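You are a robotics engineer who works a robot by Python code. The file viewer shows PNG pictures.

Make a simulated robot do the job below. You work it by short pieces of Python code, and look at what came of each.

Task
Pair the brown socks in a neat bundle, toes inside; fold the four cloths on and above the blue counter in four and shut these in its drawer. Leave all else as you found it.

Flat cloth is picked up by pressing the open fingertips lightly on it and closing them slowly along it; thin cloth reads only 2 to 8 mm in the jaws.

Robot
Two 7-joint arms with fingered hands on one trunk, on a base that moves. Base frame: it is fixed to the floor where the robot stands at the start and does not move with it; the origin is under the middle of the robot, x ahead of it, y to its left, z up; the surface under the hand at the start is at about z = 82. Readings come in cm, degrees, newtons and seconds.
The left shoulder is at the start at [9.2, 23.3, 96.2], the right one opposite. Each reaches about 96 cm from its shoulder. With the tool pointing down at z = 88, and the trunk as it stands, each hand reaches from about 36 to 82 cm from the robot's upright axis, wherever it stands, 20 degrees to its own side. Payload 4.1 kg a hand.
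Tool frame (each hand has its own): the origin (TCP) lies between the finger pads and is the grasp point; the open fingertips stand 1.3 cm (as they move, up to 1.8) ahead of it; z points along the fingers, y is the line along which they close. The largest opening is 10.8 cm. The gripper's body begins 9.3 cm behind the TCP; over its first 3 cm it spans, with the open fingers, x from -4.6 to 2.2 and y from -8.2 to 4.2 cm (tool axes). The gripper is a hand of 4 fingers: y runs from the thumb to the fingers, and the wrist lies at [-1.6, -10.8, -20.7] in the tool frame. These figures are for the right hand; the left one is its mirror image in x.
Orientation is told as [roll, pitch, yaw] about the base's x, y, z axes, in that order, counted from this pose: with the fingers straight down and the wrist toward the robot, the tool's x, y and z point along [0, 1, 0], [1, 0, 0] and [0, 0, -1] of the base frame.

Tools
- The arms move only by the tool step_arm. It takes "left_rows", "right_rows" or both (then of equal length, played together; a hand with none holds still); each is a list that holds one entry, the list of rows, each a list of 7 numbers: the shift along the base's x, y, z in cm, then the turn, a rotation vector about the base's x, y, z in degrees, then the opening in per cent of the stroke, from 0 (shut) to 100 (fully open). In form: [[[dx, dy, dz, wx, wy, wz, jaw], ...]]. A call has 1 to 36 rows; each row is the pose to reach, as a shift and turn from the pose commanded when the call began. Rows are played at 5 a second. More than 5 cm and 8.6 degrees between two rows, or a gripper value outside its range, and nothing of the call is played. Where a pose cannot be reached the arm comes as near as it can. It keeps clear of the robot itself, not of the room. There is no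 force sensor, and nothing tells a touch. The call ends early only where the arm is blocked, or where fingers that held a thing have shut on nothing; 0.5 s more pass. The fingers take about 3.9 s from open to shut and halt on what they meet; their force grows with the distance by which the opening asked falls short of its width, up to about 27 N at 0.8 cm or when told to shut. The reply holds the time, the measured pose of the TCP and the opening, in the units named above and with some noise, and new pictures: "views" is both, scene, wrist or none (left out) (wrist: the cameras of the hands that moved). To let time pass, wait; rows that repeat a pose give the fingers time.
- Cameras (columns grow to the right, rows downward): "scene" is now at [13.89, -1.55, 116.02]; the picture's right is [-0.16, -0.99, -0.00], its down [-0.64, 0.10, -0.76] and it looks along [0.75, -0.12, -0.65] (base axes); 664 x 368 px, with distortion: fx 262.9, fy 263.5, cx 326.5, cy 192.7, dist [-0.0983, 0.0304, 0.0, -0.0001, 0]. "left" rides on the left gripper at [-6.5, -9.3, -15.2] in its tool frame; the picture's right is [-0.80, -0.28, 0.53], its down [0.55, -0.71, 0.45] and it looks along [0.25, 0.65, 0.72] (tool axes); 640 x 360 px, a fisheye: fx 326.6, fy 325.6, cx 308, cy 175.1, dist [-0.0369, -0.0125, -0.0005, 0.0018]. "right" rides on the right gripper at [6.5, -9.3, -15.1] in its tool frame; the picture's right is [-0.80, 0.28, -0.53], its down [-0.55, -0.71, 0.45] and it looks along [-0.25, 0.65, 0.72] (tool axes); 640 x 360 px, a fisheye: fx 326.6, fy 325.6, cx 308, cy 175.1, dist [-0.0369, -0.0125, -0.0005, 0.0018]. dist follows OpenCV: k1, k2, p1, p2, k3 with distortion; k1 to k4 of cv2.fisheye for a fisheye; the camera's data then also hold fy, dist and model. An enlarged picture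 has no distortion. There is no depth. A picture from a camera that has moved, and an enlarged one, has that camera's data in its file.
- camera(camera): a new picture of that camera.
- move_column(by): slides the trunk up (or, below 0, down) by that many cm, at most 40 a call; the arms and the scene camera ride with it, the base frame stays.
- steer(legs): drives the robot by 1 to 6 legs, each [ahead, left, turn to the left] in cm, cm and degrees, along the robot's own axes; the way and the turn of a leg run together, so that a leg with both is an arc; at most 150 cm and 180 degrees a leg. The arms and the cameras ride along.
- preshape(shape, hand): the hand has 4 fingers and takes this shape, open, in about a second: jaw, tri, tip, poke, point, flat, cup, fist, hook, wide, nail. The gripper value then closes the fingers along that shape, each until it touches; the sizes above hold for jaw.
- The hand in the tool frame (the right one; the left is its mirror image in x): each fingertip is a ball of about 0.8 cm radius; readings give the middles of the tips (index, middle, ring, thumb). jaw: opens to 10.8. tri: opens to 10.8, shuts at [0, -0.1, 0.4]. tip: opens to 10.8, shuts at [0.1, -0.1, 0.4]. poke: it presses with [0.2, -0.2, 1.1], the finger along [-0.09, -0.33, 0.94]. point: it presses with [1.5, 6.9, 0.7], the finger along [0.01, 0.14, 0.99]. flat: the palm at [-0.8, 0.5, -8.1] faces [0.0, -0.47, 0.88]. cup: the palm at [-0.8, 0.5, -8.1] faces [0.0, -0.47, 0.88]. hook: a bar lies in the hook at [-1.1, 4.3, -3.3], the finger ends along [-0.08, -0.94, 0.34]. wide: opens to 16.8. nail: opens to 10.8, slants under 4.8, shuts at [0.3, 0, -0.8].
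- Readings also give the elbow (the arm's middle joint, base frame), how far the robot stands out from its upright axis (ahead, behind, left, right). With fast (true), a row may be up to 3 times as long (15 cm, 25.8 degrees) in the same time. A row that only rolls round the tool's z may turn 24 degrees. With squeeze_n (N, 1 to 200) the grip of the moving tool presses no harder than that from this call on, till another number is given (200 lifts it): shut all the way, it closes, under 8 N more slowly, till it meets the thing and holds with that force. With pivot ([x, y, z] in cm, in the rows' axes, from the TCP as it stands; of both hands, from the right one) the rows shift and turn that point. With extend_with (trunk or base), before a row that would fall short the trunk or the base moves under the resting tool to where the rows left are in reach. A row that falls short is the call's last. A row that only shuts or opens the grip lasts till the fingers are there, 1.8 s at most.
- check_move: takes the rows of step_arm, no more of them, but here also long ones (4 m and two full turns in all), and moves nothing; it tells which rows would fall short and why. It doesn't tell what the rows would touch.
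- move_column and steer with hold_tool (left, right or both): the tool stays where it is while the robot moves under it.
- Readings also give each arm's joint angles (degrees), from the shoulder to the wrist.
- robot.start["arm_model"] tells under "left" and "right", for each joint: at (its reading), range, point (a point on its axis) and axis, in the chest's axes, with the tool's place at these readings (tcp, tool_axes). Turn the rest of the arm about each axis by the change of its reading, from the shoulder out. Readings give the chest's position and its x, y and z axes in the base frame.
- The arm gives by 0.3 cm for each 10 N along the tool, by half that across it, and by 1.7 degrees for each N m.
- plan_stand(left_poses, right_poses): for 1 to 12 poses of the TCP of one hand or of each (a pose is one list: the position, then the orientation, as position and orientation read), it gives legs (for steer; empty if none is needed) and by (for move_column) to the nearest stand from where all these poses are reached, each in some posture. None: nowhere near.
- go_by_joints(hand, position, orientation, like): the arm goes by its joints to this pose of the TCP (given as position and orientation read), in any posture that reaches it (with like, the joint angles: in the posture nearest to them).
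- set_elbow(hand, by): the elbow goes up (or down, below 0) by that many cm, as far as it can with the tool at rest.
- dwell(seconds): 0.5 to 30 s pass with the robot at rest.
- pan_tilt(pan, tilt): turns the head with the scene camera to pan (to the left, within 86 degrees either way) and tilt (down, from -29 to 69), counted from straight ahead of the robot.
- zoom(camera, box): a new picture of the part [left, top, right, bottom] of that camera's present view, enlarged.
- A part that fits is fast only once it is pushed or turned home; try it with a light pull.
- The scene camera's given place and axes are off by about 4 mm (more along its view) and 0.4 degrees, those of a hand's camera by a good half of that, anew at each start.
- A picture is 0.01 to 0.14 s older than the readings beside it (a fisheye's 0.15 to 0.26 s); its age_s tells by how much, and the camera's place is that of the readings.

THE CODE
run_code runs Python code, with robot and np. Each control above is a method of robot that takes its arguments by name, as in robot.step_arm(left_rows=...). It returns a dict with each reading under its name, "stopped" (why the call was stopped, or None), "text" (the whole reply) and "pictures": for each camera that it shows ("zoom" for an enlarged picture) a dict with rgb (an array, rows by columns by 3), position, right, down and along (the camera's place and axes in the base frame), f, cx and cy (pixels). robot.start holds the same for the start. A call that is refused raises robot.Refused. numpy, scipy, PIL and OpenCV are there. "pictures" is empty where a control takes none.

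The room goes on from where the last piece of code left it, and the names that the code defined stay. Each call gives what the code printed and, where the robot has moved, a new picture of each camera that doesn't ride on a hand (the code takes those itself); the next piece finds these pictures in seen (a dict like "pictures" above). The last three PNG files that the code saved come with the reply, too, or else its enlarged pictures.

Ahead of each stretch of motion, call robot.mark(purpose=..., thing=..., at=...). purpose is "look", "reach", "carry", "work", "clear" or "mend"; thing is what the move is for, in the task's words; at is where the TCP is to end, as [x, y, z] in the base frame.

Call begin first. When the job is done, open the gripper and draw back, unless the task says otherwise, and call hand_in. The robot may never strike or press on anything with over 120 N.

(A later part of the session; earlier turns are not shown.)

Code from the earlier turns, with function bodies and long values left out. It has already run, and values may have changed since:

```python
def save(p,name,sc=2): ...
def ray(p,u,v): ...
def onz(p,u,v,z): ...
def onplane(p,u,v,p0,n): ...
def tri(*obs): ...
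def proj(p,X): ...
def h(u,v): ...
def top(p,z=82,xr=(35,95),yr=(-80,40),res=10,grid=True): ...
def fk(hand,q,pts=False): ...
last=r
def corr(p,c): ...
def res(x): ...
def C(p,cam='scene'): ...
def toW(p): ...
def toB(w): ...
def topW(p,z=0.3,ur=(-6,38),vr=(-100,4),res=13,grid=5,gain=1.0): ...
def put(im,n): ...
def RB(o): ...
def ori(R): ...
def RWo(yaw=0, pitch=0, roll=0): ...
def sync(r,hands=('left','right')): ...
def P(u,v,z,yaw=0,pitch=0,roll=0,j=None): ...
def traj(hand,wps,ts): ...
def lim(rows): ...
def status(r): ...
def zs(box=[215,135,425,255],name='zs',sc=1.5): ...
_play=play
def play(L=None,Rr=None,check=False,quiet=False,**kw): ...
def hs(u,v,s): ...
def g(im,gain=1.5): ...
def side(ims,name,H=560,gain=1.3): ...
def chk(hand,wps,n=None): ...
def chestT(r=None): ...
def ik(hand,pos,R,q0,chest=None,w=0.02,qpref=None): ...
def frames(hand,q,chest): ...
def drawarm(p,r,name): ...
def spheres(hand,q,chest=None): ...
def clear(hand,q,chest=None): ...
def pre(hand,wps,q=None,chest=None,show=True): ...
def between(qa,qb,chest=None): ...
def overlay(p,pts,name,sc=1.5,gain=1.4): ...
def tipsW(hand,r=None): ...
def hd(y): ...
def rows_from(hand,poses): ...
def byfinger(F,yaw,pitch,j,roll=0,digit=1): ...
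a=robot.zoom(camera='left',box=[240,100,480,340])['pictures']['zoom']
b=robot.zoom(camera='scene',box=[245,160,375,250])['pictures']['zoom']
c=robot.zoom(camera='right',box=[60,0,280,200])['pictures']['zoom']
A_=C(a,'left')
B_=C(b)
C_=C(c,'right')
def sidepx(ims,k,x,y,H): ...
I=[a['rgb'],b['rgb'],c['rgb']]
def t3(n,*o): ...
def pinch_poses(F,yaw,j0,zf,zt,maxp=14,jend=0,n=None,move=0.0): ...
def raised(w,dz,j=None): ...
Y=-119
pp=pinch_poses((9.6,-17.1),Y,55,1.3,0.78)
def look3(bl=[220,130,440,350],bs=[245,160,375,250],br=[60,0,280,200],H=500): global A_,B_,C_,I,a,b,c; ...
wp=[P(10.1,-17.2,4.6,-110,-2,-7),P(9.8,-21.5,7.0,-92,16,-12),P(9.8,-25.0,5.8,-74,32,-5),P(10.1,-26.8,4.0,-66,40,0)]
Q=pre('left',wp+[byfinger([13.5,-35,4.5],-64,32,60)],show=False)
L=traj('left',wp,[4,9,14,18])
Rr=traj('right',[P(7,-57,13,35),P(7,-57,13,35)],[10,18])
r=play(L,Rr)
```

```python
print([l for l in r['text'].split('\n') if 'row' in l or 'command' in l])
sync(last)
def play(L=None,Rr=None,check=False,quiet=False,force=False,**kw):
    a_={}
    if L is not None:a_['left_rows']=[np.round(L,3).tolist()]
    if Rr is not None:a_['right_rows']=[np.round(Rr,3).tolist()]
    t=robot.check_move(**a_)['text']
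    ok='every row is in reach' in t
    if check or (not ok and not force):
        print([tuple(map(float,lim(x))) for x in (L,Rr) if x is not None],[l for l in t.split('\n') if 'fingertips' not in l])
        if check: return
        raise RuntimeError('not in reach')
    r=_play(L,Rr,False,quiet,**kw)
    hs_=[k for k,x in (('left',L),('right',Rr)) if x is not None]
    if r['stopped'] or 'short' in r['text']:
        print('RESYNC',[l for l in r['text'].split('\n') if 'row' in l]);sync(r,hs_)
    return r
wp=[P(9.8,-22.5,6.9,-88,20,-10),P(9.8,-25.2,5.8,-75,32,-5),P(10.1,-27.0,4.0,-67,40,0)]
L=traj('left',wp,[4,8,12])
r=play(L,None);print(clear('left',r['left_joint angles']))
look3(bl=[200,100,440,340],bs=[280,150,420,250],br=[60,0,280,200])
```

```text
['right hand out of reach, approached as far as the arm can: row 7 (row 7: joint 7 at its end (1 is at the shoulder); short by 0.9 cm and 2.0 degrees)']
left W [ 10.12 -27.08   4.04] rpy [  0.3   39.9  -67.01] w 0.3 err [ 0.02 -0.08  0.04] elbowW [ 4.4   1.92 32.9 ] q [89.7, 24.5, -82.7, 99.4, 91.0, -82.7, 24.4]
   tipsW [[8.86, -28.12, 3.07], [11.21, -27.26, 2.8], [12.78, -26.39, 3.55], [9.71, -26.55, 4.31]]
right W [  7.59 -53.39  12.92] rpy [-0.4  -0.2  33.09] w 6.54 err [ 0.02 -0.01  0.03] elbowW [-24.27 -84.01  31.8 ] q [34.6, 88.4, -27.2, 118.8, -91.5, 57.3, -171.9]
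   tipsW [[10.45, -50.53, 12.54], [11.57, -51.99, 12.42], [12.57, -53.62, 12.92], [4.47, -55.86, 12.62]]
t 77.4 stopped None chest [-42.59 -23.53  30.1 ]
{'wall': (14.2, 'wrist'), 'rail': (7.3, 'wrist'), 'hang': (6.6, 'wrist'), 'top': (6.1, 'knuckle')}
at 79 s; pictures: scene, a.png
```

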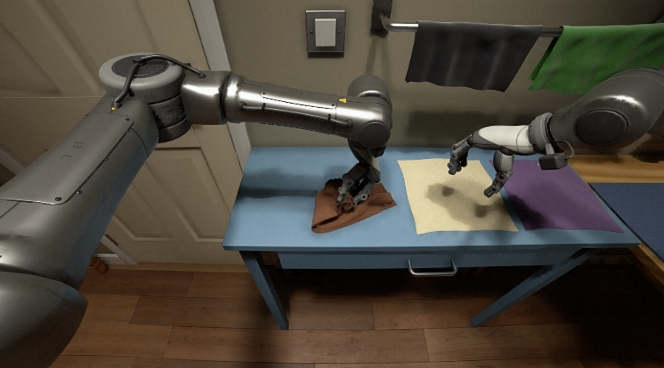

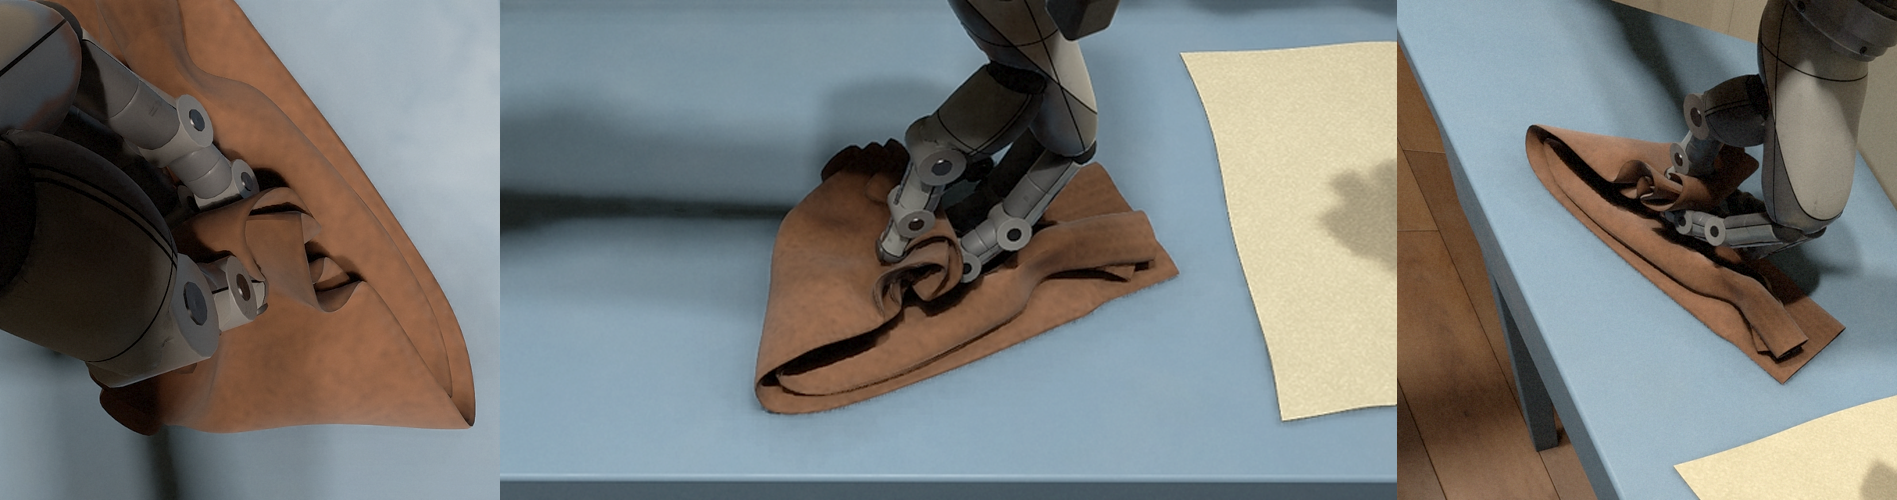

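```python
robot.mark(purpose='clear',thing='the brown socks',at=toB([10,-24,13]).tolist())
F0=np.array([9.3,-28.1,3.0])
wp=[byfinger(F0,-69,40,6),byfinger(F0+[0.5,-1.2,0.1],-69,40,22),byfinger(F0+[1.9,-4.6,0.9],-69,35,46),byfinger(F0+[2.2,-5.8,3.5],-71,24,58),P(10,-24.5,13,-82,0,j=66)]
pre('left',wp)
L=traj('left',wp,[2,5,11,15,22])
r=play(L,None)
look3(bl=[240,100,480,340],bs=[290,160,420,250],br=[80,40,280,200])
put(topW(B_,1.5,ur=(-2,24),vr=(-46,-14),res=25,gain=1.4),'top')
```

```text
l [ 90  24 -83 100  91 -83  24] 0.0 {'wall': (14.9, 'wrist'), 'rail': (7.9, 'wrist'), 'hang': (6.6, 'wrist'), 'top': (5.8, 'knuckle')}
l [ 90  23 -82  99  92 -83  23] 0.0 {'wall': (14.7, 'wrist'), 'rail': (7.2, 'wrist'), 'hang': (6.0, 'wrist'), 'top': (6.5, 'knuckle')}
l [ 92  23 -81  98  91 -80  23] 0.0 {'wall': (14.4, 'wrist'), 'rail': (5.8, 'wrist'), 'hang': (5.6, 'wrist'), 'top': (8.5, 'knuckle')}
l [ 91  30 -79 106  88 -71  24] 0.0 {'wall': (14.1, 'wrist'), 'rail': (6.5, 'wrist'), 'hang': (9.3, 'wrist'), 'top': (12.1, 'knuckle')}
l [ 87  52 -77 123  90 -46   8] 0.0 {'wall': (15.4, 'wrist'), 'rail': (16.6, 'palm'), 'hang': (14.5, 'knuckle'), 'top': (15.8, 'thumb')}
left W [  9.95 -24.51  13.01] rpy [  0.3   -0.1  -82.11] w 6.99 err [-0.05 -0.01  0.01] elbowW [-0.72 19.25 31.6 ] q [78.0, 49.5, -66.1, 123.4, 85.8, -56.0, 8.2]
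   tipsW [[9.63, -28.84, 12.67], [11.53, -28.64, 12.68], [13.36, -28.56, 13.0], [9.84, -20.23, 12.71]]
right W [  7.58 -53.35  12.93] rpy [-0.4  -0.2  33.09] w 6.54 err [0.01 0.03 0.04] elbowW [-24.38 -84.1   31.8 ] q [34.3, 88.5, -27.1, 118.7, -91.3, 57.0, -172.2]
   tipsW [[10.45, -50.49, 12.55], [11.57, -51.95, 12.43], [12.57, -53.58, 12.93], [4.47, -55.82, 12.63]]
t 85.0 stopped None chest [-42.63 -23.4   30.13]
at 85 s; pictures: scene, a.png, top.png
```

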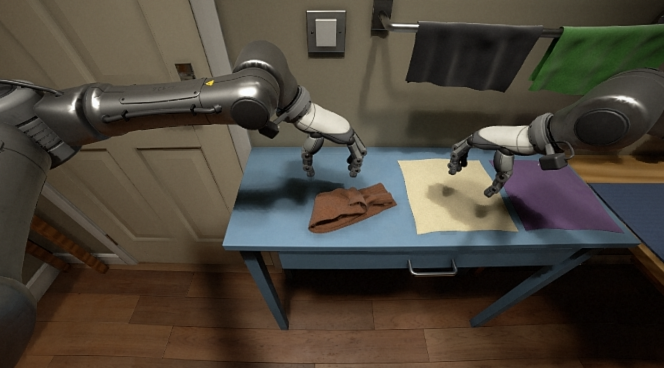

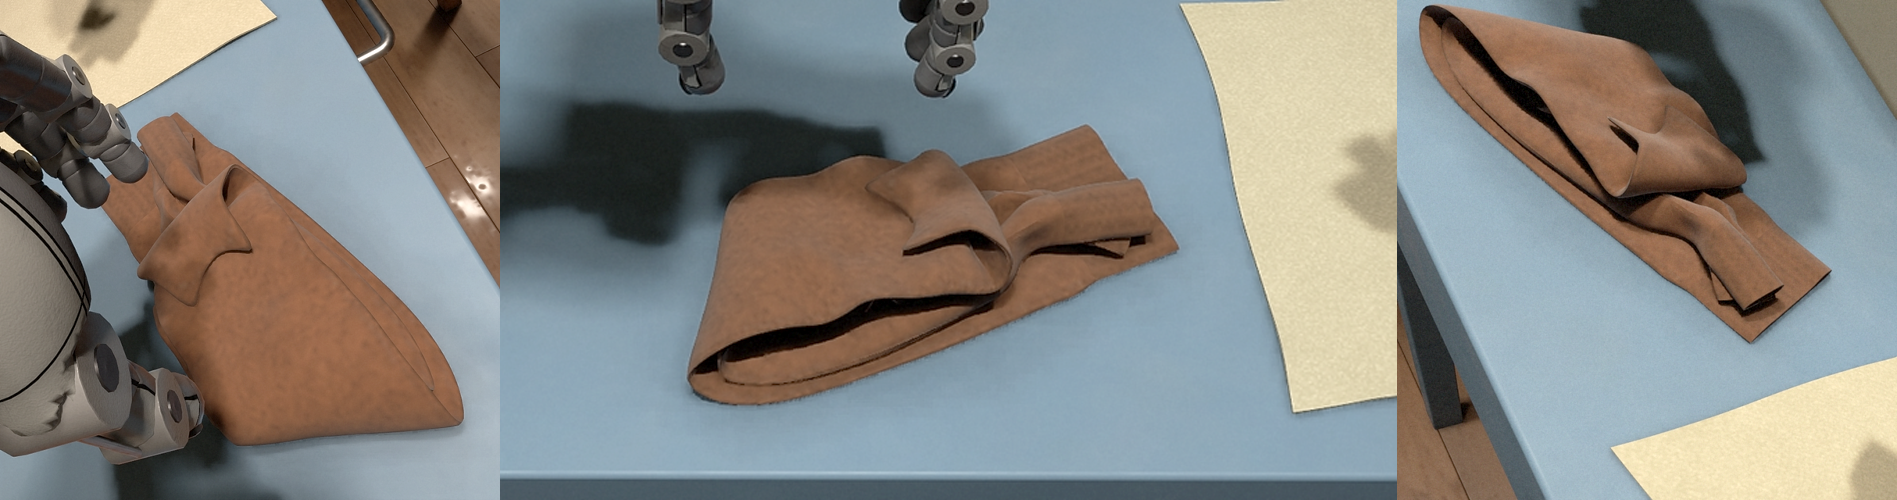

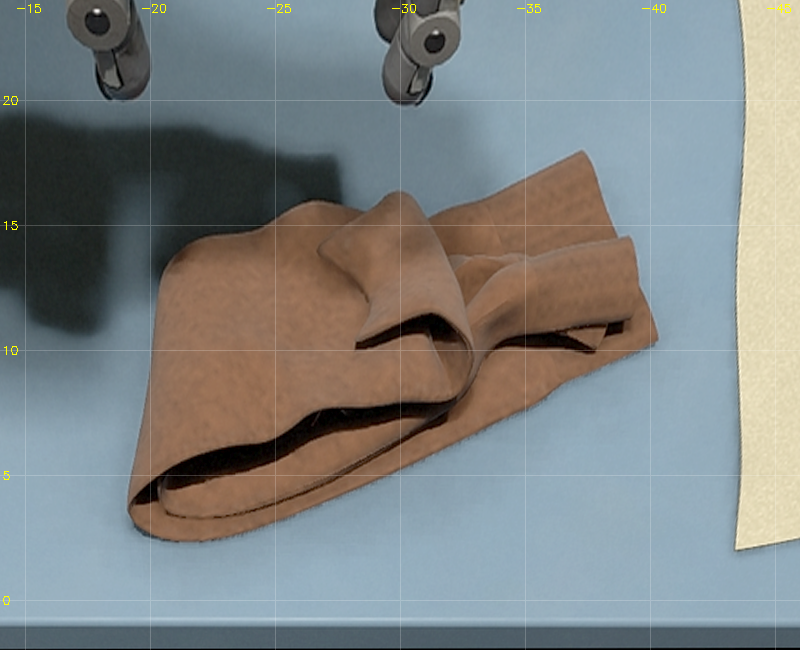

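```python
Y=-76
pp=pinch_poses((8.2,-24.4),Y,52,1.4,0.78)
robot.mark(purpose='reach',thing='the folded end of the brown socks',at=pp[0][0].tolist())
pre('left',[pp[0],pp[-1],P(12.2,-33.3,4.6,-64,38),byfinger([13.8,-39.5,4.5],-66,32,46)])
L=traj('left',[raised(pp[0],4),pp[0]],[6,10])
L=np.vstack([L,rows_from('left',pp[1:]+[pp[-1]]*2)])
r=play(L,None);print(r['left_fingertips'])
look3(bl=[200,100,440,340],bs=[290,160,420,250],br=[80,40,280,200])
```

```text
l [ 63  54 -75 129  61 -43  17] 0.0 {'wall': (19.8, 'wrist'), 'rail': (27.6, 'wrist'), 'hang': (24.5, 'knuckle'), 'top': (3.9, 'thumb')}
l [ 60  53 -76 128  55 -34  19] 0.0 {'wall': (19.6, 'knuckle'), 'rail': (28.2, 'palm'), 'hang': (23.3, 'knuckle'), 'top': (3.3, 'thumb')}
l [ 84  13 -72  85  84 -92  23] 0.0 {'wall': (11.8, 'wrist'), 'rail': (5.2, 'wrist'), 'hang': (1.4, 'wrist'), 'top': (6.6, 'knuckle')}
l [ 86  12 -71  84  83 -87  22] 0.0 {'wall': (12.3, 'wrist'), 'rail': (3.9, 'wrist'), 'hang': (1.2, 'wrist'), 'top': (9.3, 'knuckle')}
left W [  7.9  -23.28   1.87] rpy [  0.4  -14.4  -76.21] w 0.99 err [-0.   -0.09  0.37] elbowW [-6.83 24.4  19.1 ] q [54.3, 51.6, -68.1, 128.8, 56.9, -39.7, 13.9]
   tipsW [[7.32, -24.63, 1.78], [9.25, -24.3, 1.96], [10.89, -23.49, 1.95], [7.67, -22.64, 1.53]]
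right W [  7.56 -53.37  12.94] rpy [-0.4  -0.2  33.09] w 6.54 err [-0.01  0.01  0.05] elbowW [-24.37 -84.    31.8 ] q [34.4, 88.3, -27.2, 118.5, -91.4, 57.1, -172.2]
   tipsW [[10.42, -50.5, 12.56], [11.55, -51.97, 12.44], [12.54, -53.59, 12.94], [4.44, -55.83, 12.64]]
t 90.5 stopped None chest [-42.73 -23.4   30.13]
[[-0.88, 1.11, 0.37], [1.07, 1.29, 0.25], [2.86, 0.91, 0.17], [-0.07, -0.74, 0.16]]
at 90 s; pictures: scene, a.png
```

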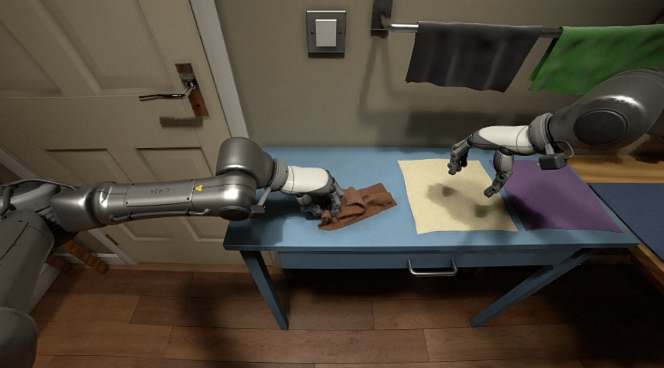

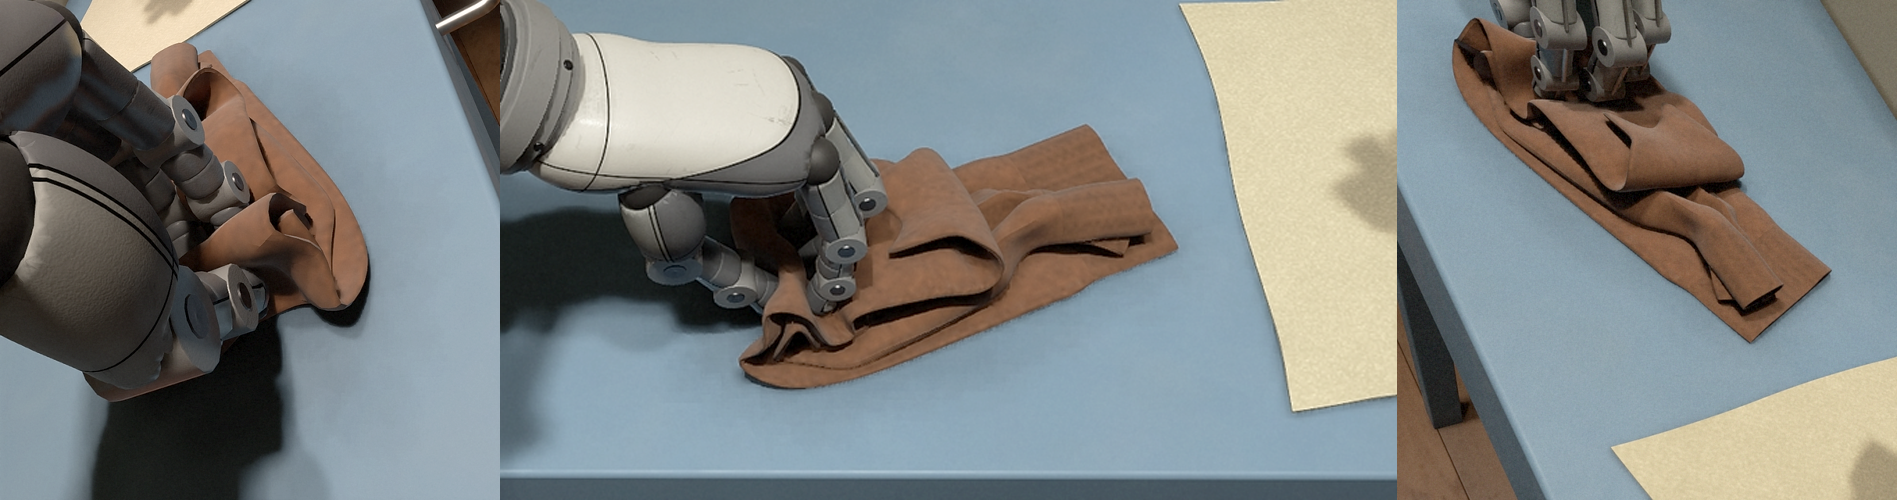

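```python
robot.mark(purpose='work',thing='the brown socks',at=toB([11.6,-33.3,4.6]).tolist())
wp=[P(8.1,-24.0,5.0,-75,-2,0),P(9.6,-28.3,7.6,-72,17,3)]
L=traj('left',wp,[4,9])
r=play(L,None)
look3(bl=[200,100,440,340],bs=[290,150,420,250],br=[80,20,280,200])
```

```text
left W [  9.61 -28.41   7.62] rpy [  3.    16.9  -72.31] w 0.27 err [ 0.01 -0.11  0.02] elbowW [ 3.07 10.   30.9 ] q [82.6, 35.1, -74.4, 116.8, 75.9, -70.9, 25.7]
   tipsW [[8.87, -29.53, 6.8], [10.92, -28.88, 7.06], [12.42, -27.84, 7.58], [9.28, -27.73, 7.65]]
right W [  7.6  -53.39  12.92] rpy [-0.4  -0.2  33.09] w 6.54 err [ 0.03 -0.01  0.03] elbowW [-24.37 -84.    31.9 ] q [34.5, 88.4, -27.2, 118.7, -91.5, 57.2, -172.0]
   tipsW [[10.46, -50.53, 12.54], [11.58, -52.0, 12.42], [12.58, -53.62, 12.92], [4.48, -55.86, 12.62]]
t 92.8 stopped None chest [-42.61 -23.51  30.17]
at 93 s; pictures: scene, a.png
```

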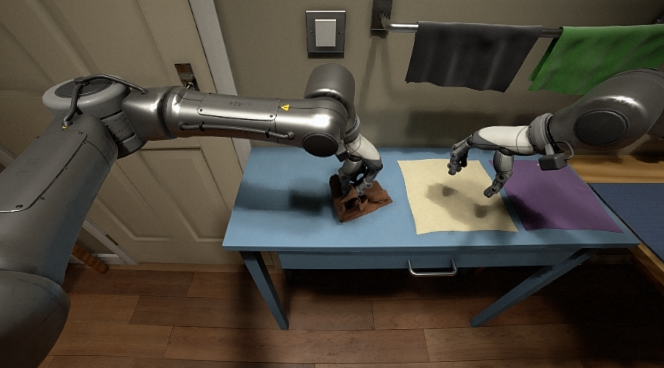

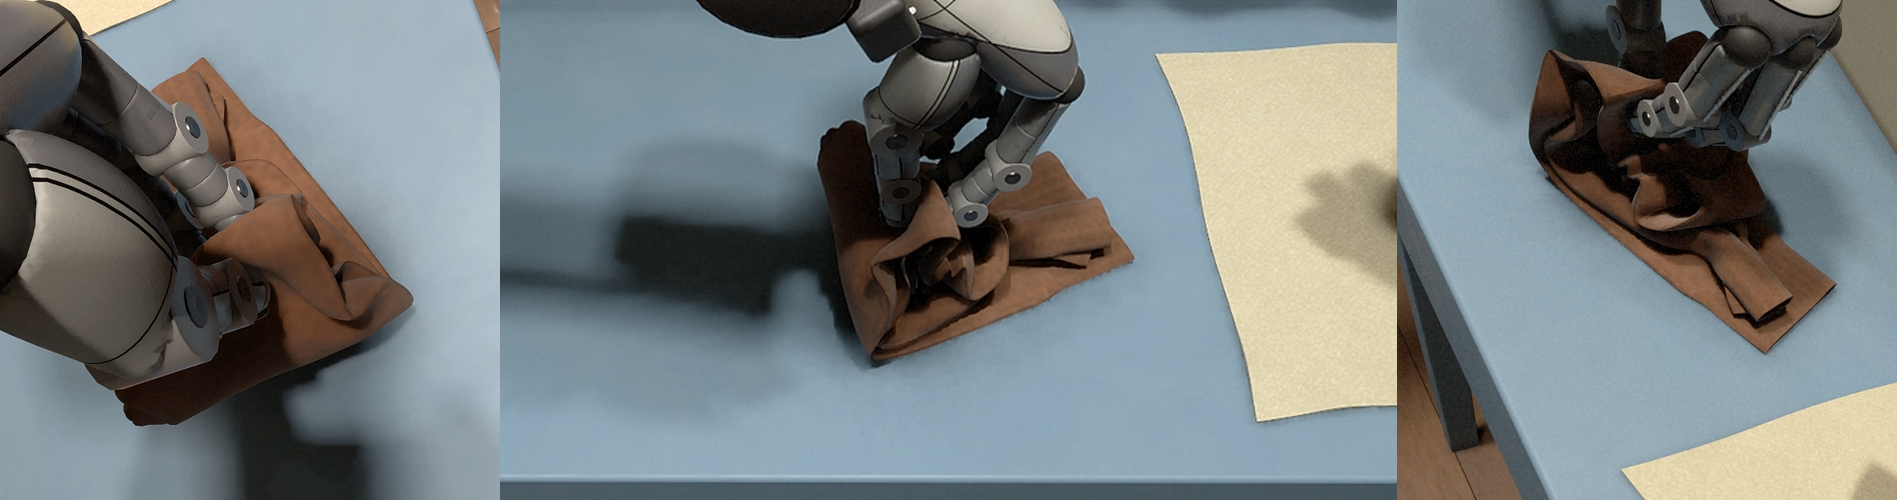

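```python
wp=[P(10.8,-32.0,6.8,-70,28,6),P(11.6,-34.4,4.6,-68,35,7)]
pre('left',wp)
L=traj('left',wp,[4,8])
r=play(L,None);print(clear('left',r['left_joint angles']))
look3(bl=[200,100,440,340],bs=[300,150,430,250],br=[80,20,280,200])
```

```text
l [ 86  23 -75 103  79 -82  24] 0.0 {'wall': (17.0, 'wrist'), 'rail': (7.4, 'wrist'), 'hang': (7.7, 'wrist'), 'top': (9.9, 'knuckle')}
l [ 87  14 -77  92  80 -86  22] 0.0 {'wall': (15.4, 'wrist'), 'rail': (7.5, 'wrist'), 'hang': (4.3, 'wrist'), 'top': (6.9, 'knuckle')}
left W [ 11.56 -34.43   4.59] rpy [  7.3   35.   -67.81] w 0.11 err [-0.04 -0.03 -0.01] elbowW [ 4.25 -3.92 31.9 ] q [90.5, 15.6, -80.7, 93.0, 83.1, -82.6, 23.0]
   tipsW [[10.98, -35.18, 3.51], [12.89, -34.49, 3.87], [14.31, -33.71, 4.73], [11.21, -33.81, 4.85]]
right W [  7.58 -53.38  12.92] rpy [-0.4  -0.2  33.09] w 6.54 err [ 0.01 -0.    0.03] elbowW [-24.27 -84.01  31.9 ] q [34.6, 88.3, -27.2, 118.8, -91.6, 57.3, -171.8]
   tipsW [[10.44, -50.52, 12.54], [11.56, -51.98, 12.42], [12.56, -53.61, 12.92], [4.46, -55.85, 12.62]]
t 95.5 stopped None chest [-42.61 -23.55  30.17]
{'wall': (15.9, 'wrist'), 'rail': (7.7, 'wrist'), 'hang': (4.8, 'wrist'), 'top': (7.1, 'knuckle')}
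at 97 s; pictures: scene, a.png
```

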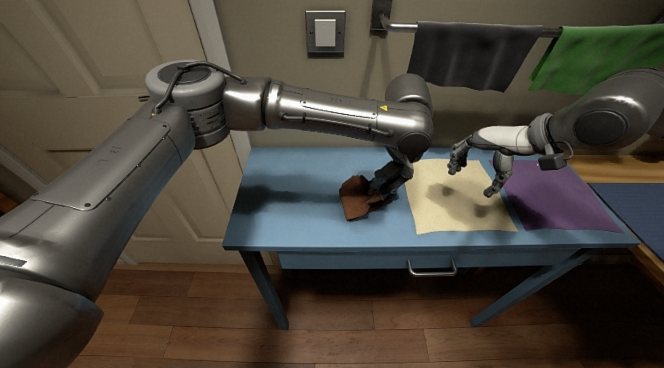

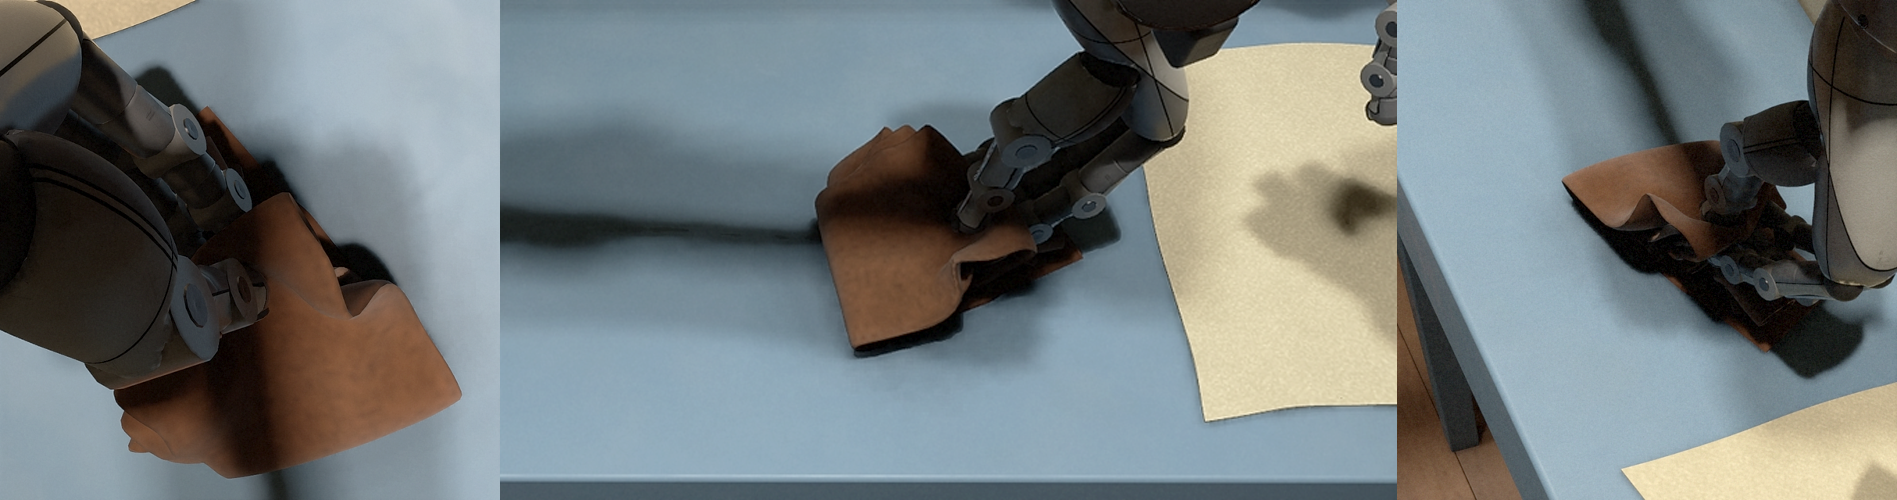

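```python
robot.mark(purpose='clear',thing='the brown socks',at=toB([7,-33,14]).tolist())
F0=np.array([11.85,-35.0,3.7])
wp=[byfinger(F0,-68,35,6,7),byfinger(F0+[0.4,-1.3,0.0],-68,35,22,7),byfinger(F0+[1.4,-4.6,0.6],-68,31,44,7),byfinger(F0+[1.0,-5.6,3.6],-66,20,52,5),P(7,-33,14,-55,-3,j=52)]
Q=pre('left',wp);print([between(q,last['right_joint angles']) for q in Q])
L=traj('left',wp,[2,5,10,14,21])
r=play(L,None)
look3(bl=[240,80,480,320],bs=[320,160,420,240],br=[110,50,290,200])
put(topW(B_,2,ur=(0,24),vr=(-46,-20),res=25,gain=1.4),'top')
```

```text
l [ 90  15 -81  92  84 -82  22] 0.0 {'wall': (15.5, 'wrist'), 'rail': (7.5, 'wrist'), 'hang': (4.4, 'wrist'), 'top': (6.9, 'knuckle')}
l [ 91  15 -80  91  84 -83  22] 0.0 {'wall': (15.4, 'wrist'), 'rail': (7.0, 'wrist'), 'hang': (4.1, 'wrist'), 'top': (7.4, 'knuckle')}
l [ 92  14 -79  90  83 -80  22] 0.0 {'wall': (15.4, 'wrist'), 'rail': (6.3, 'wrist'), 'hang': (4.1, 'wrist'), 'top': (9.0, 'knuckle')}
l [ 91  21 -78 100  79 -72  31] 0.0 {'wall': (16.6, 'knuckle'), 'rail': (6.9, 'wrist'), 'hang': (6.8, 'wrist'), 'top': (12.6, 'thumb')}
l [ 84  39 -76 129  54 -63  61] 0.0 {'wall': (21.5, 'knuckle'), 'rail': (16.7, 'palm'), 'hang': (12.1, 'knuckle'), 'top': (16.6, 'thumb')}
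[(7.9, 'flange', 'knuckle'), (7.4, 'flange', 'knuckle'), (6.4, 'palm', 'knuckle'), (6.2, 'palm', 'knuckle'), (11.9, 'knuckle', 'knuckle')]
left W [  6.96 -32.99  14.02] rpy [  0.1   -3.2  -55.11] w 5.36 err [-0.04  0.01  0.02] elbowW [ 2.51 11.7  28.9 ] q [78.8, 36.6, -69.2, 129.6, 53.9, -69.6, 57.2]
   tipsW [[8.23, -36.37, 13.86], [9.77, -35.44, 13.73], [11.31, -34.46, 14.2], [5.2, -29.94, 13.52]]
right W [  7.58 -53.38  12.92] rpy [-0.4  -0.2  33.09] w 6.54 err [ 0.01 -0.    0.03] elbowW [-24.38 -84.1   31.8 ] q [34.4, 88.4, -27.1, 118.7, -91.4, 57.2, -172.1]
   tipsW [[10.44, -50.52, 12.54], [11.56, -51.98, 12.42], [12.56, -53.61, 12.92], [4.46, -55.85, 12.62]]
t 101.7 stopped None chest [-42.63 -23.46  30.1 ]
at 102 s; pictures: scene, a.png, top.png
```

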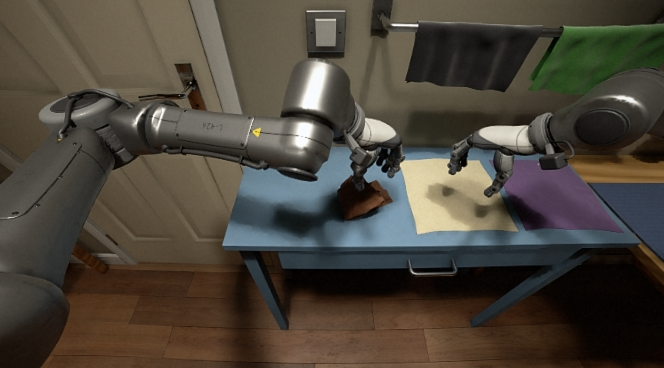

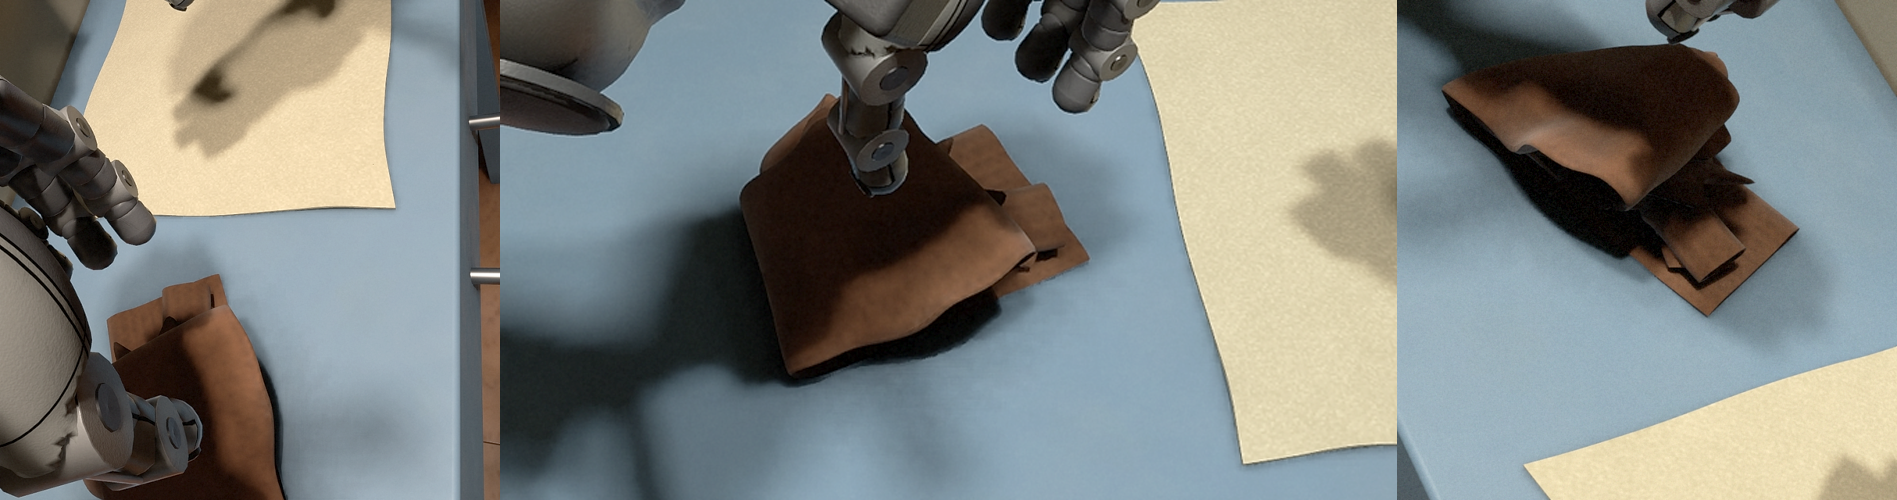

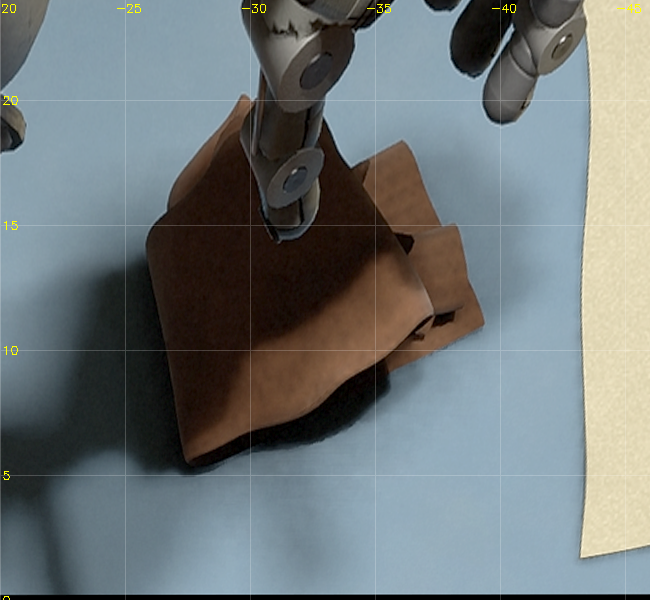

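```python
t3('front near',(0,228,307),(1,1035,252),(2,1630,208))
t3('rear near',(1,788,372),(2,1445,88))
t3('cuff near',(0,219,274),(1,1089,261),(2,1708,316))
t3('cuff far',(0,107,318),(1,982,125),(2,1798,229))
t3('side notch',(0,272,395),(1,925,328),(2,1525,152))
c1=robot.zoom(camera='right',box=[115,60,235,180])['pictures']['zoom']
b1=robot.zoom(camera='scene',box=[332,172,398,226])['pictures']['zoom']
a1=robot.zoom(camera='left',box=[260,200,400,360])['pictures']['zoom']
side([a1['rgb'],b1['rgb'],c1['rgb']],'a',H=600,gain=2.2)
```

```text
front near [  9.28 -36.58   4.36] [0.13, 0.1, 0.03]
rear near [  6.24 -27.47   1.17] [0.01, 0.01]
cuff near [ 12.51 -39.94   0.08] [0.03, 0.02, 0.02]
cuff far [ 19.65 -36.46   0.59] [0.03, 0.06, 0.06]
side notch [  6.93 -32.67   3.13] [0.27, 0.25, 0.18]
at 102 s; pictures: none, as the robot has not moved
```

View /workdir/runs/start0/a.png

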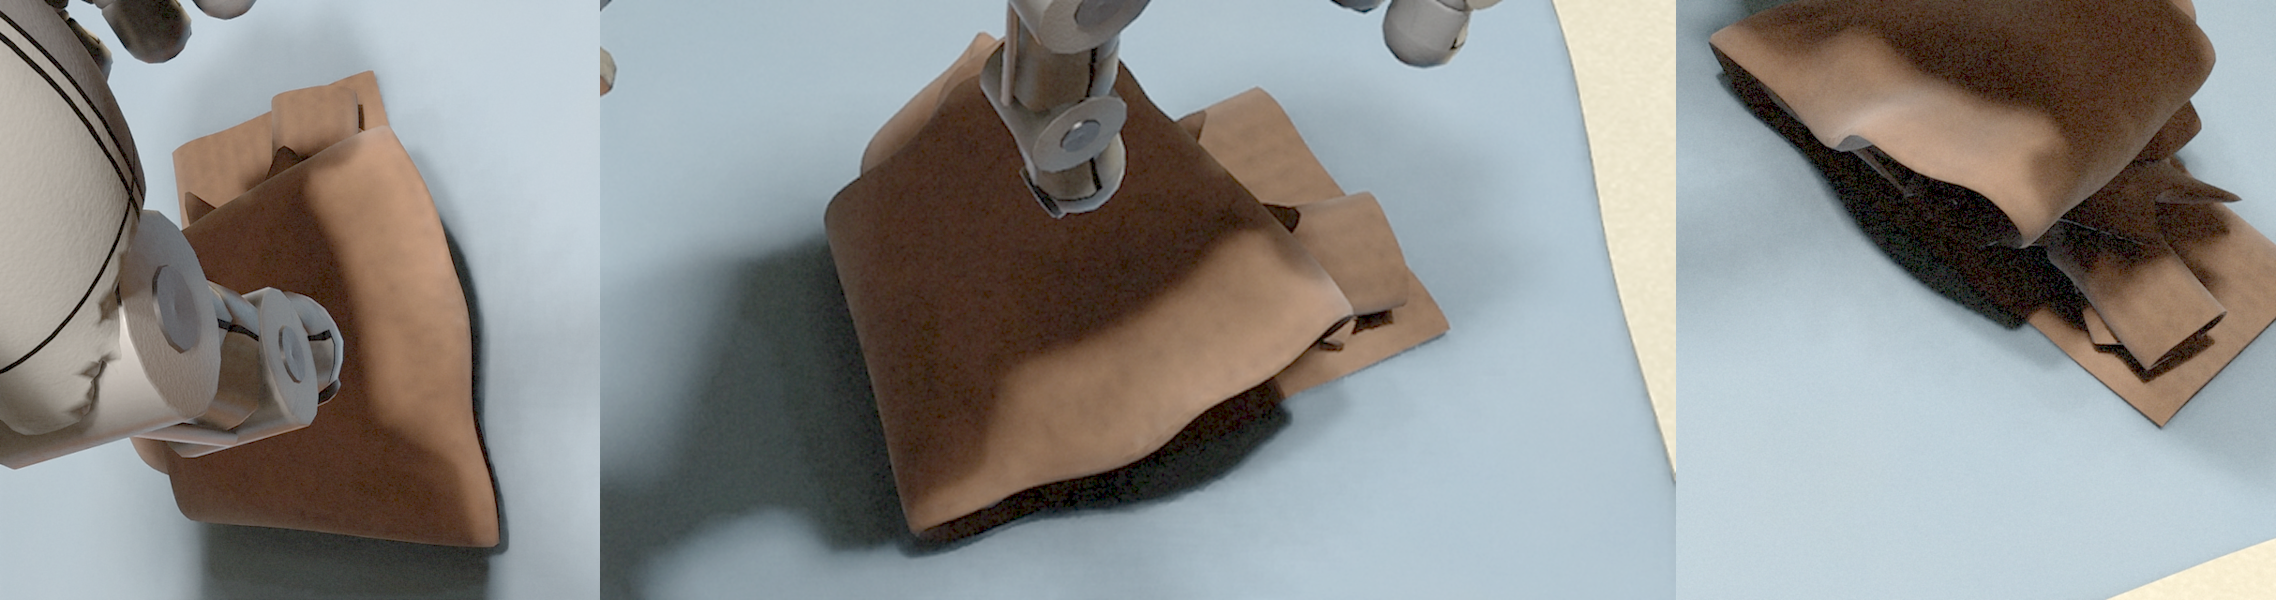

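```python
qa=np.array(last['right_joint angles'])
for tgt in [P(7.6,-53.4,13,33),P(4,-55,18,60,-10),P(8,-52,16,80,-20)]:
    qb,e,Pp=ik('right',tgt[0],tgt[1],[45,70,-50,120,80,-55,0]);print('target',np.round(qb),e)
    for f in np.linspace(0,1,9):
        q=qa*(1-f)+qb*f;t,R=fk('right',q);cp,cR=chestT()
        print('  ',toW(cR@t+cp),{k:v[0] for k,v in clear('right',q).items()},between(last['left_joint angles'],q))
pre('right',[P(14,-41,4,108,-30,j=40),P(12.5,-33.5,3.6,108,-30),P(14.5,-38.5,3.2,108,-30)],q=qb)
```

```text
target [ 43.  96. -45. 141.  73. -49.  35.] 0.00038609732799154637
   [  7.3  -53.27  13.15] {'wall': 21.1, 'rail': 15.4, 'hang': 10.5, 'top': 15.9} (12.1, 'knuckle', 'knuckle')
   [  4.17 -43.22  20.25] {'wall': 23.6, 'rail': 16.1, 'hang': 12.3, 'top': 22.0} (5.7, 'knuckle', 'tcp')
   [  4.01 -38.1   30.11] {'wall': 24.2, 'rail': 13.9, 'hang': 12.9, 'top': 26.2} (4.1, 'palm', 'tcp')
   [  7.62 -38.34  38.43] {'wall': 23.0, 'rail': 12.1, 'hang': 11.7, 'top': 28.4} (8.8, 'flange', 'tcp')
   [ 13.47 -42.35  41.45] {'wall': 19.8, 'rail': 9.9, 'hang': 9.3, 'top': 28.0} (11.4, 'palm', 'knuckle')
   [ 18.37 -47.51  37.97] {'wall': 14.9, 'rail': 4.1, 'hang': 3.6, 'top': 27.7} (13.6, 'palm', 'knuckle')
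   [ 19.42 -51.55  29.8 ] {'wall': 13.0, 'rail': 3.7, 'hang': 1.7, 'top': 26.2} (13.0, 'knuckle', 'knuckle')
   [ 15.51 -53.44  20.44] {'wall': 15.4, 'rail': 9.6, 'hang': 4.6, 'top': 21.6} (12.0, 'knuckle', 'knuckle')
   [  7.6 -53.4  13. ] {'wall': 20.7, 'rail': 16.9, 'hang': 10.3, 'top': 15.8} (12.3, 'knuckle', 'knuckle')
target [ 50. 109. -45. 134. 128. -37. -30.] 0.0005660357889265123
   [  7.3  -53.27  13.15] {'wall': 21.1, 'rail': 15.4, 'hang': 10.5, 'top': 15.9} (12.1, 'knuckle', 'knuckle')
   [  3.32 -43.67  21.9 ] {'wall': 24.1, 'rail': 15.8, 'hang': 12.8, 'top': 23.7} (6.4, 'knuckle', 'tcp')
   [  3.36 -39.44  33.6 ] {'wall': 24.4, 'rail': 13.4, 'hang': 13.1, 'top': 30.0} (7.1, 'palm', 'tcp')
   [  8.01 -41.04  43.35] {'wall': 21.7, 'rail': 11.2, 'hang': 10.7, 'top': 31.6} (12.9, 'wrist', 'tcp')
   [ 15.07 -46.78  46.87] {'wall': 18.2, 'rail': 8.6, 'hang': 8.1, 'top': 32.2} (18.3, 'palm', 'knuckle')
   [ 20.55 -53.54  42.78] {'wall': 12.7, 'rail': 5.3, 'hang': 4.8, 'top': 32.7} (21.0, 'palm', 'knuckle')
   [ 20.86 -58.11  33.39] {'wall': 12.0, 'rail': 1.1, 'hang': 0.7, 'top': 30.1} (20.3, 'knuckle', 'knuckle')
   [ 14.77 -58.56  23.5 ] {'wall': 16.3, 'rail': 10.0, 'hang': 5.0, 'top': 24.7} (17.4, 'knuckle', 'knuckle')
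   [  4. -55.  18.] {'wall': 25.0, 'rail': 17.3, 'hang': 13.7, 'top': 20.1} (14.9, 'knuckle', 'knuckle')
target [ 46.  93. -40. 117. 144. -51. -58.] 0.00038816003436313346
   [  7.3  -53.27  13.15] {'wall': 21.1, 'rail': 15.4, 'hang': 10.5, 'top': 15.9} (12.1, 'knuckle', 'knuckle')
   [  4.91 -43.34  22.86] {'wall': 22.6, 'rail': 14.2, 'hang': 11.3, 'top': 24.3} (5.6, 'knuckle', 'tcp')
   [  7.13 -40.46  35.74] {'wall': 21.0, 'rail': 10.1, 'hang': 9.7, 'top': 29.9} (8.5, 'palm', 'tcp')
   [ 14.01 -44.76  45.32] {'wall': 16.1, 'rail': 6.7, 'hang': 6.0, 'top': 30.2} (18.6, 'wrist', 'tcp')
   [ 22.5  -52.97  46.69] {'wall': 10.8, 'rail': 2.1, 'hang': 1.5, 'top': 30.4} (23.8, 'palm', 'knuckle')
   [ 28.08 -60.14  39.36] {'wall': 5.2, 'rail': 0.5, 'hang': -1.2, 'top': 30.7} (26.1, 'knuckle', 'knuckle')
   [ 27.3  -62.33  27.57] {'wall': 5.4, 'rail': 3.7, 'hang': -0.4, 'top': 25.5} (24.3, 'knuckle', 'knuckle')
   [ 19.68 -58.73  18.  ] {'wall': 11.5, 'rail': 9.6, 'hang': 3.7, 'top': 19.4} (18.3, 'knuckle', 'knuckle')
   [  8. -52.  16.] {'wall': 21.4, 'rail': 11.9, 'hang': 10.2, 'top': 17.3} (12.6, 'knuckle', 'knuckle')
r [ 52  58 -47  89 141 -75 -80] 0.0 {'wall': (7.1, 'wrist'), 'rail': (8.8, 'wrist'), 'hang': (-1.2, 'wrist'), 'top': (4.4, 'thumb')}
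r [ 52  54 -49  96 135 -66 -73] 0.0 {'wall': (8.4, 'wrist'), 'rail': (10.1, 'wrist'), 'hang': (1.0, 'wrist'), 'top': (4.0, 'thumb')}
r [ 52  55 -48  88 139 -73 -79] 0.0 {'wall': (6.5, 'wrist'), 'rail': (9.5, 'wrist'), 'hang': (-1.0, 'wrist'), 'top': (3.6, 'thumb')}
at 102 s; pictures: none, as the robot has not moved
```

```python
I1=[a1['rgb'],b1['rgb'],c1['rgb']];CC=[C(a1,'left'),C(b1),C(c1,'right')]
def t3b(n,*o,I=None,CCs=None,H=600):
    I=I or I1;CCs=CCs or CC
    x,e=tri(*[(CCs[k],*sidepx(I,k,xx,yy,H)) for k,xx,yy in o]);print(n,toW(x),e);return toW(x)
t3b('toe far tip',(0,188,192),(1,1203,112),(2,2240,200))
t3b('toe near tip',(0,288,147),(1,1299,210))
t3b('flap near',(0,387,127),(1,1353,316),(2,2027,246))
t3b('upper cuff far',(0,272,97),(1,1372,193),(2,2225,314))
# flap front edge: line from two silhouettes
def plane(k,p,q):
    o,d1=ray(CC[k],*sidepx(I1,k,*p,600));_,d2=ray(CC[k],*sidepx(I1,k,*q,600));return o,np.cross(d1,d2)
o,n=plane(0,(187,230),(380,130))
for px in [(1300,240),(1240,175),(1180,120),(1125,65)]:
    print(toW(onplane(CC[1],*sidepx(I1,1,*px,600),o,n)))
for px in [(2060,215),(2130,155),(2200,95),(2215,60)]:
    print(toW(onplane(CC[2],*sidepx(I1,2,*px,600),o,n)))
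```

```text
toe far tip [ 17.06 -34.61   2.43] [0.05, 0.06, 0.01]
toe near tip [ 12.17 -35.79   4.54] [0.06, 0.06]
flap near [  9.28 -36.61   4.35] [0.05, 0.1, 0.06]
upper cuff far [ 14.73 -38.11   2.25] [0.06, 0.07, 0.04]
[  7.63 -34.66   8.73]
[  8.84 -33.58   9.26]
[ 11.18 -32.76   8.37]
[ 12.92 -31.83   8.19]
[ 10.39 -35.9    4.34]
[ 13.07 -34.29   4.34]
[ 16.16 -32.44   4.33]
[ 16.87 -31.68   4.84]
at 102 s; pictures: none, as the robot has not moved
```

```python
Y=-60
def st(s,t,z,Y=Y): return [*(hd(Y)*s+hd(Y+90)*t),z]
wp=[byfinger(st(40.6,-5.7,7.5),Y,22,45),byfinger(st(40.3,-5.7,2.9),Y,32,45),byfinger(st(37,-5.7,2.65),Y,34,45),byfinger(st(33,-5.7,2.9),Y,34,45)]
wr=[P(4,-63,11,20)]
Q=pre('left',wp+[byfinger(st(40.3,-5.7,3),Y,33,5,5),byfinger(st(44,-5.7,3),Y,28,40,5)]);Qr=pre('right',wr);print([between(q,Qr[0]) for q in Q])
L=traj('left',wp,[8,13,17,21]);Rr=traj('right',wr*2,[7,21]);play(L,Rr,check=True)
```

```text
l [ 85  20 -70  95  79 -80  30] 0.0 {'wall': (13.1, 'wrist'), 'rail': (3.0, 'wrist'), 'hang': (4.6, 'wrist'), 'top': (12.8, 'thumb')}
l [ 85  14 -72  84  82 -86  26] 0.0 {'wall': (11.1, 'wrist'), 'rail': (4.2, 'wrist'), 'hang': (0.8, 'wrist'), 'top': (7.7, 'knuckle')}
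l [ 84  17 -72  90  82 -88  28] 0.0 {'wall': (12.3, 'wrist'), 'rail': (5.2, 'wrist'), 'hang': (3.0, 'wrist'), 'top': (7.3, 'knuckle')}
l [ 82  23 -72 100  82 -88  31] 0.0 {'wall': (14.3, 'wrist'), 'rail': (6.6, 'wrist'), 'hang': (6.8, 'wrist'), 'top': (7.5, 'knuckle')}
l [ 86   9 -73  79  78 -87  23] 0.0 {'wall': (11.5, 'wrist'), 'rail': (5.2, 'wrist'), 'hang': (0.2, 'wrist'), 'top': (6.4, 'knuckle')}
l [ 86   9 -73  80  76 -83  23] 0.0 {'wall': (11.5, 'knuckle'), 'rail': (4.4, 'wrist'), 'hang': (0.3, 'wrist'), 'top': (7.8, 'knuckle')}
r [  53  111  -66  121  -84   33 -172] 0.3 {'wall': (24.7, 'knuckle'), 'rail': (21.2, 'palm'), 'hang': (14.8, 'knuckle'), 'top': (13.8, 'thumb')}
[(19.3, 'knuckle', 'knuckle'), (18.7, 'cam', 'knuckle'), (20.8, 'cam', 'knuckle'), (24.0, 'palm', 'knuckle'), (16.2, 'cam', 'knuckle'), (16.0, 'cam', 'knuckle')]
[(1.44, 3.92), (2.07, 2.6)] ['every row is in reach']
at 102 s; pictures: scene
```

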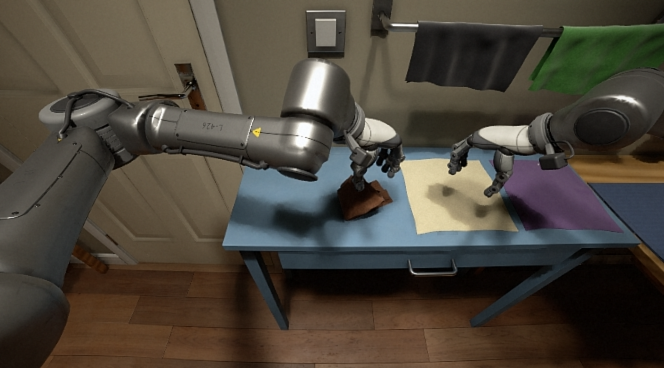

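```python
wp=[byfinger(st(40.6,-5.7,7.5),Y,18,45,2),byfinger(st(40.3,-5.7,2.9),Y,29,45,1),byfinger(st(37,-5.7,2.6),Y,33,45),byfinger(st(33,-5.7,2.9),Y,35,45)]
Q=pre('left',wp+[byfinger(st(40.3,-5.7,3),Y,29,5,5),byfinger(st(43.5,-5.7,3),Y,24,40,5)],show=False);print([between(q,last['right_joint angles']) for q in Q])
robot.mark(purpose='work',thing='the toe of the brown sock',at=wp[-1][0].tolist())
L=traj('left',wp,[8,13,17,21])
r=play(L,None)
look3(bl=[240,120,440,320],bs=[320,160,420,240],br=[110,50,260,200],H=560);side(I,'a',H=560,gain=2.0)
```

```text
[(10.0, 'knuckle', 'knuckle'), (9.1, 'cam', 'knuckle'), (10.9, 'cam', 'knuckle'), (14.0, 'cam', 'knuckle'), (7.0, 'cam', 'knuckle'), (7.1, 'cam', 'knuckle')]
left W [ 10.39 -29.39   5.04] rpy [  0.3   34.7  -59.91] w 4.86 err [ 0.03 -0.06 -0.04] elbowW [ 4.35  2.23 31.9 ] q [88.3, 24.6, -78.9, 100.2, 87.9, -82.0, 32.3]
   tipsW [[10.84, -31.89, 2.87], [12.32, -31.05, 2.93], [14.05, -30.31, 3.21], [9.23, -26.83, 6.6]]
right W [  7.59 -53.4   12.91] rpy [-0.4  -0.2  33.09] w 6.54 err [ 0.02 -0.02  0.02] elbowW [-24.37 -84.    31.6 ] q [34.8, 88.5, -27.0, 118.7, -91.0, 57.5, -172.0]
   tipsW [[10.45, -50.54, 12.53], [11.57, -52.0, 12.41], [12.57, -53.63, 12.91], [4.47, -55.87, 12.61]]
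t 106.4 stopped None chest [-42.6  -23.53  29.75]
at 108 s; pictures: scene
```

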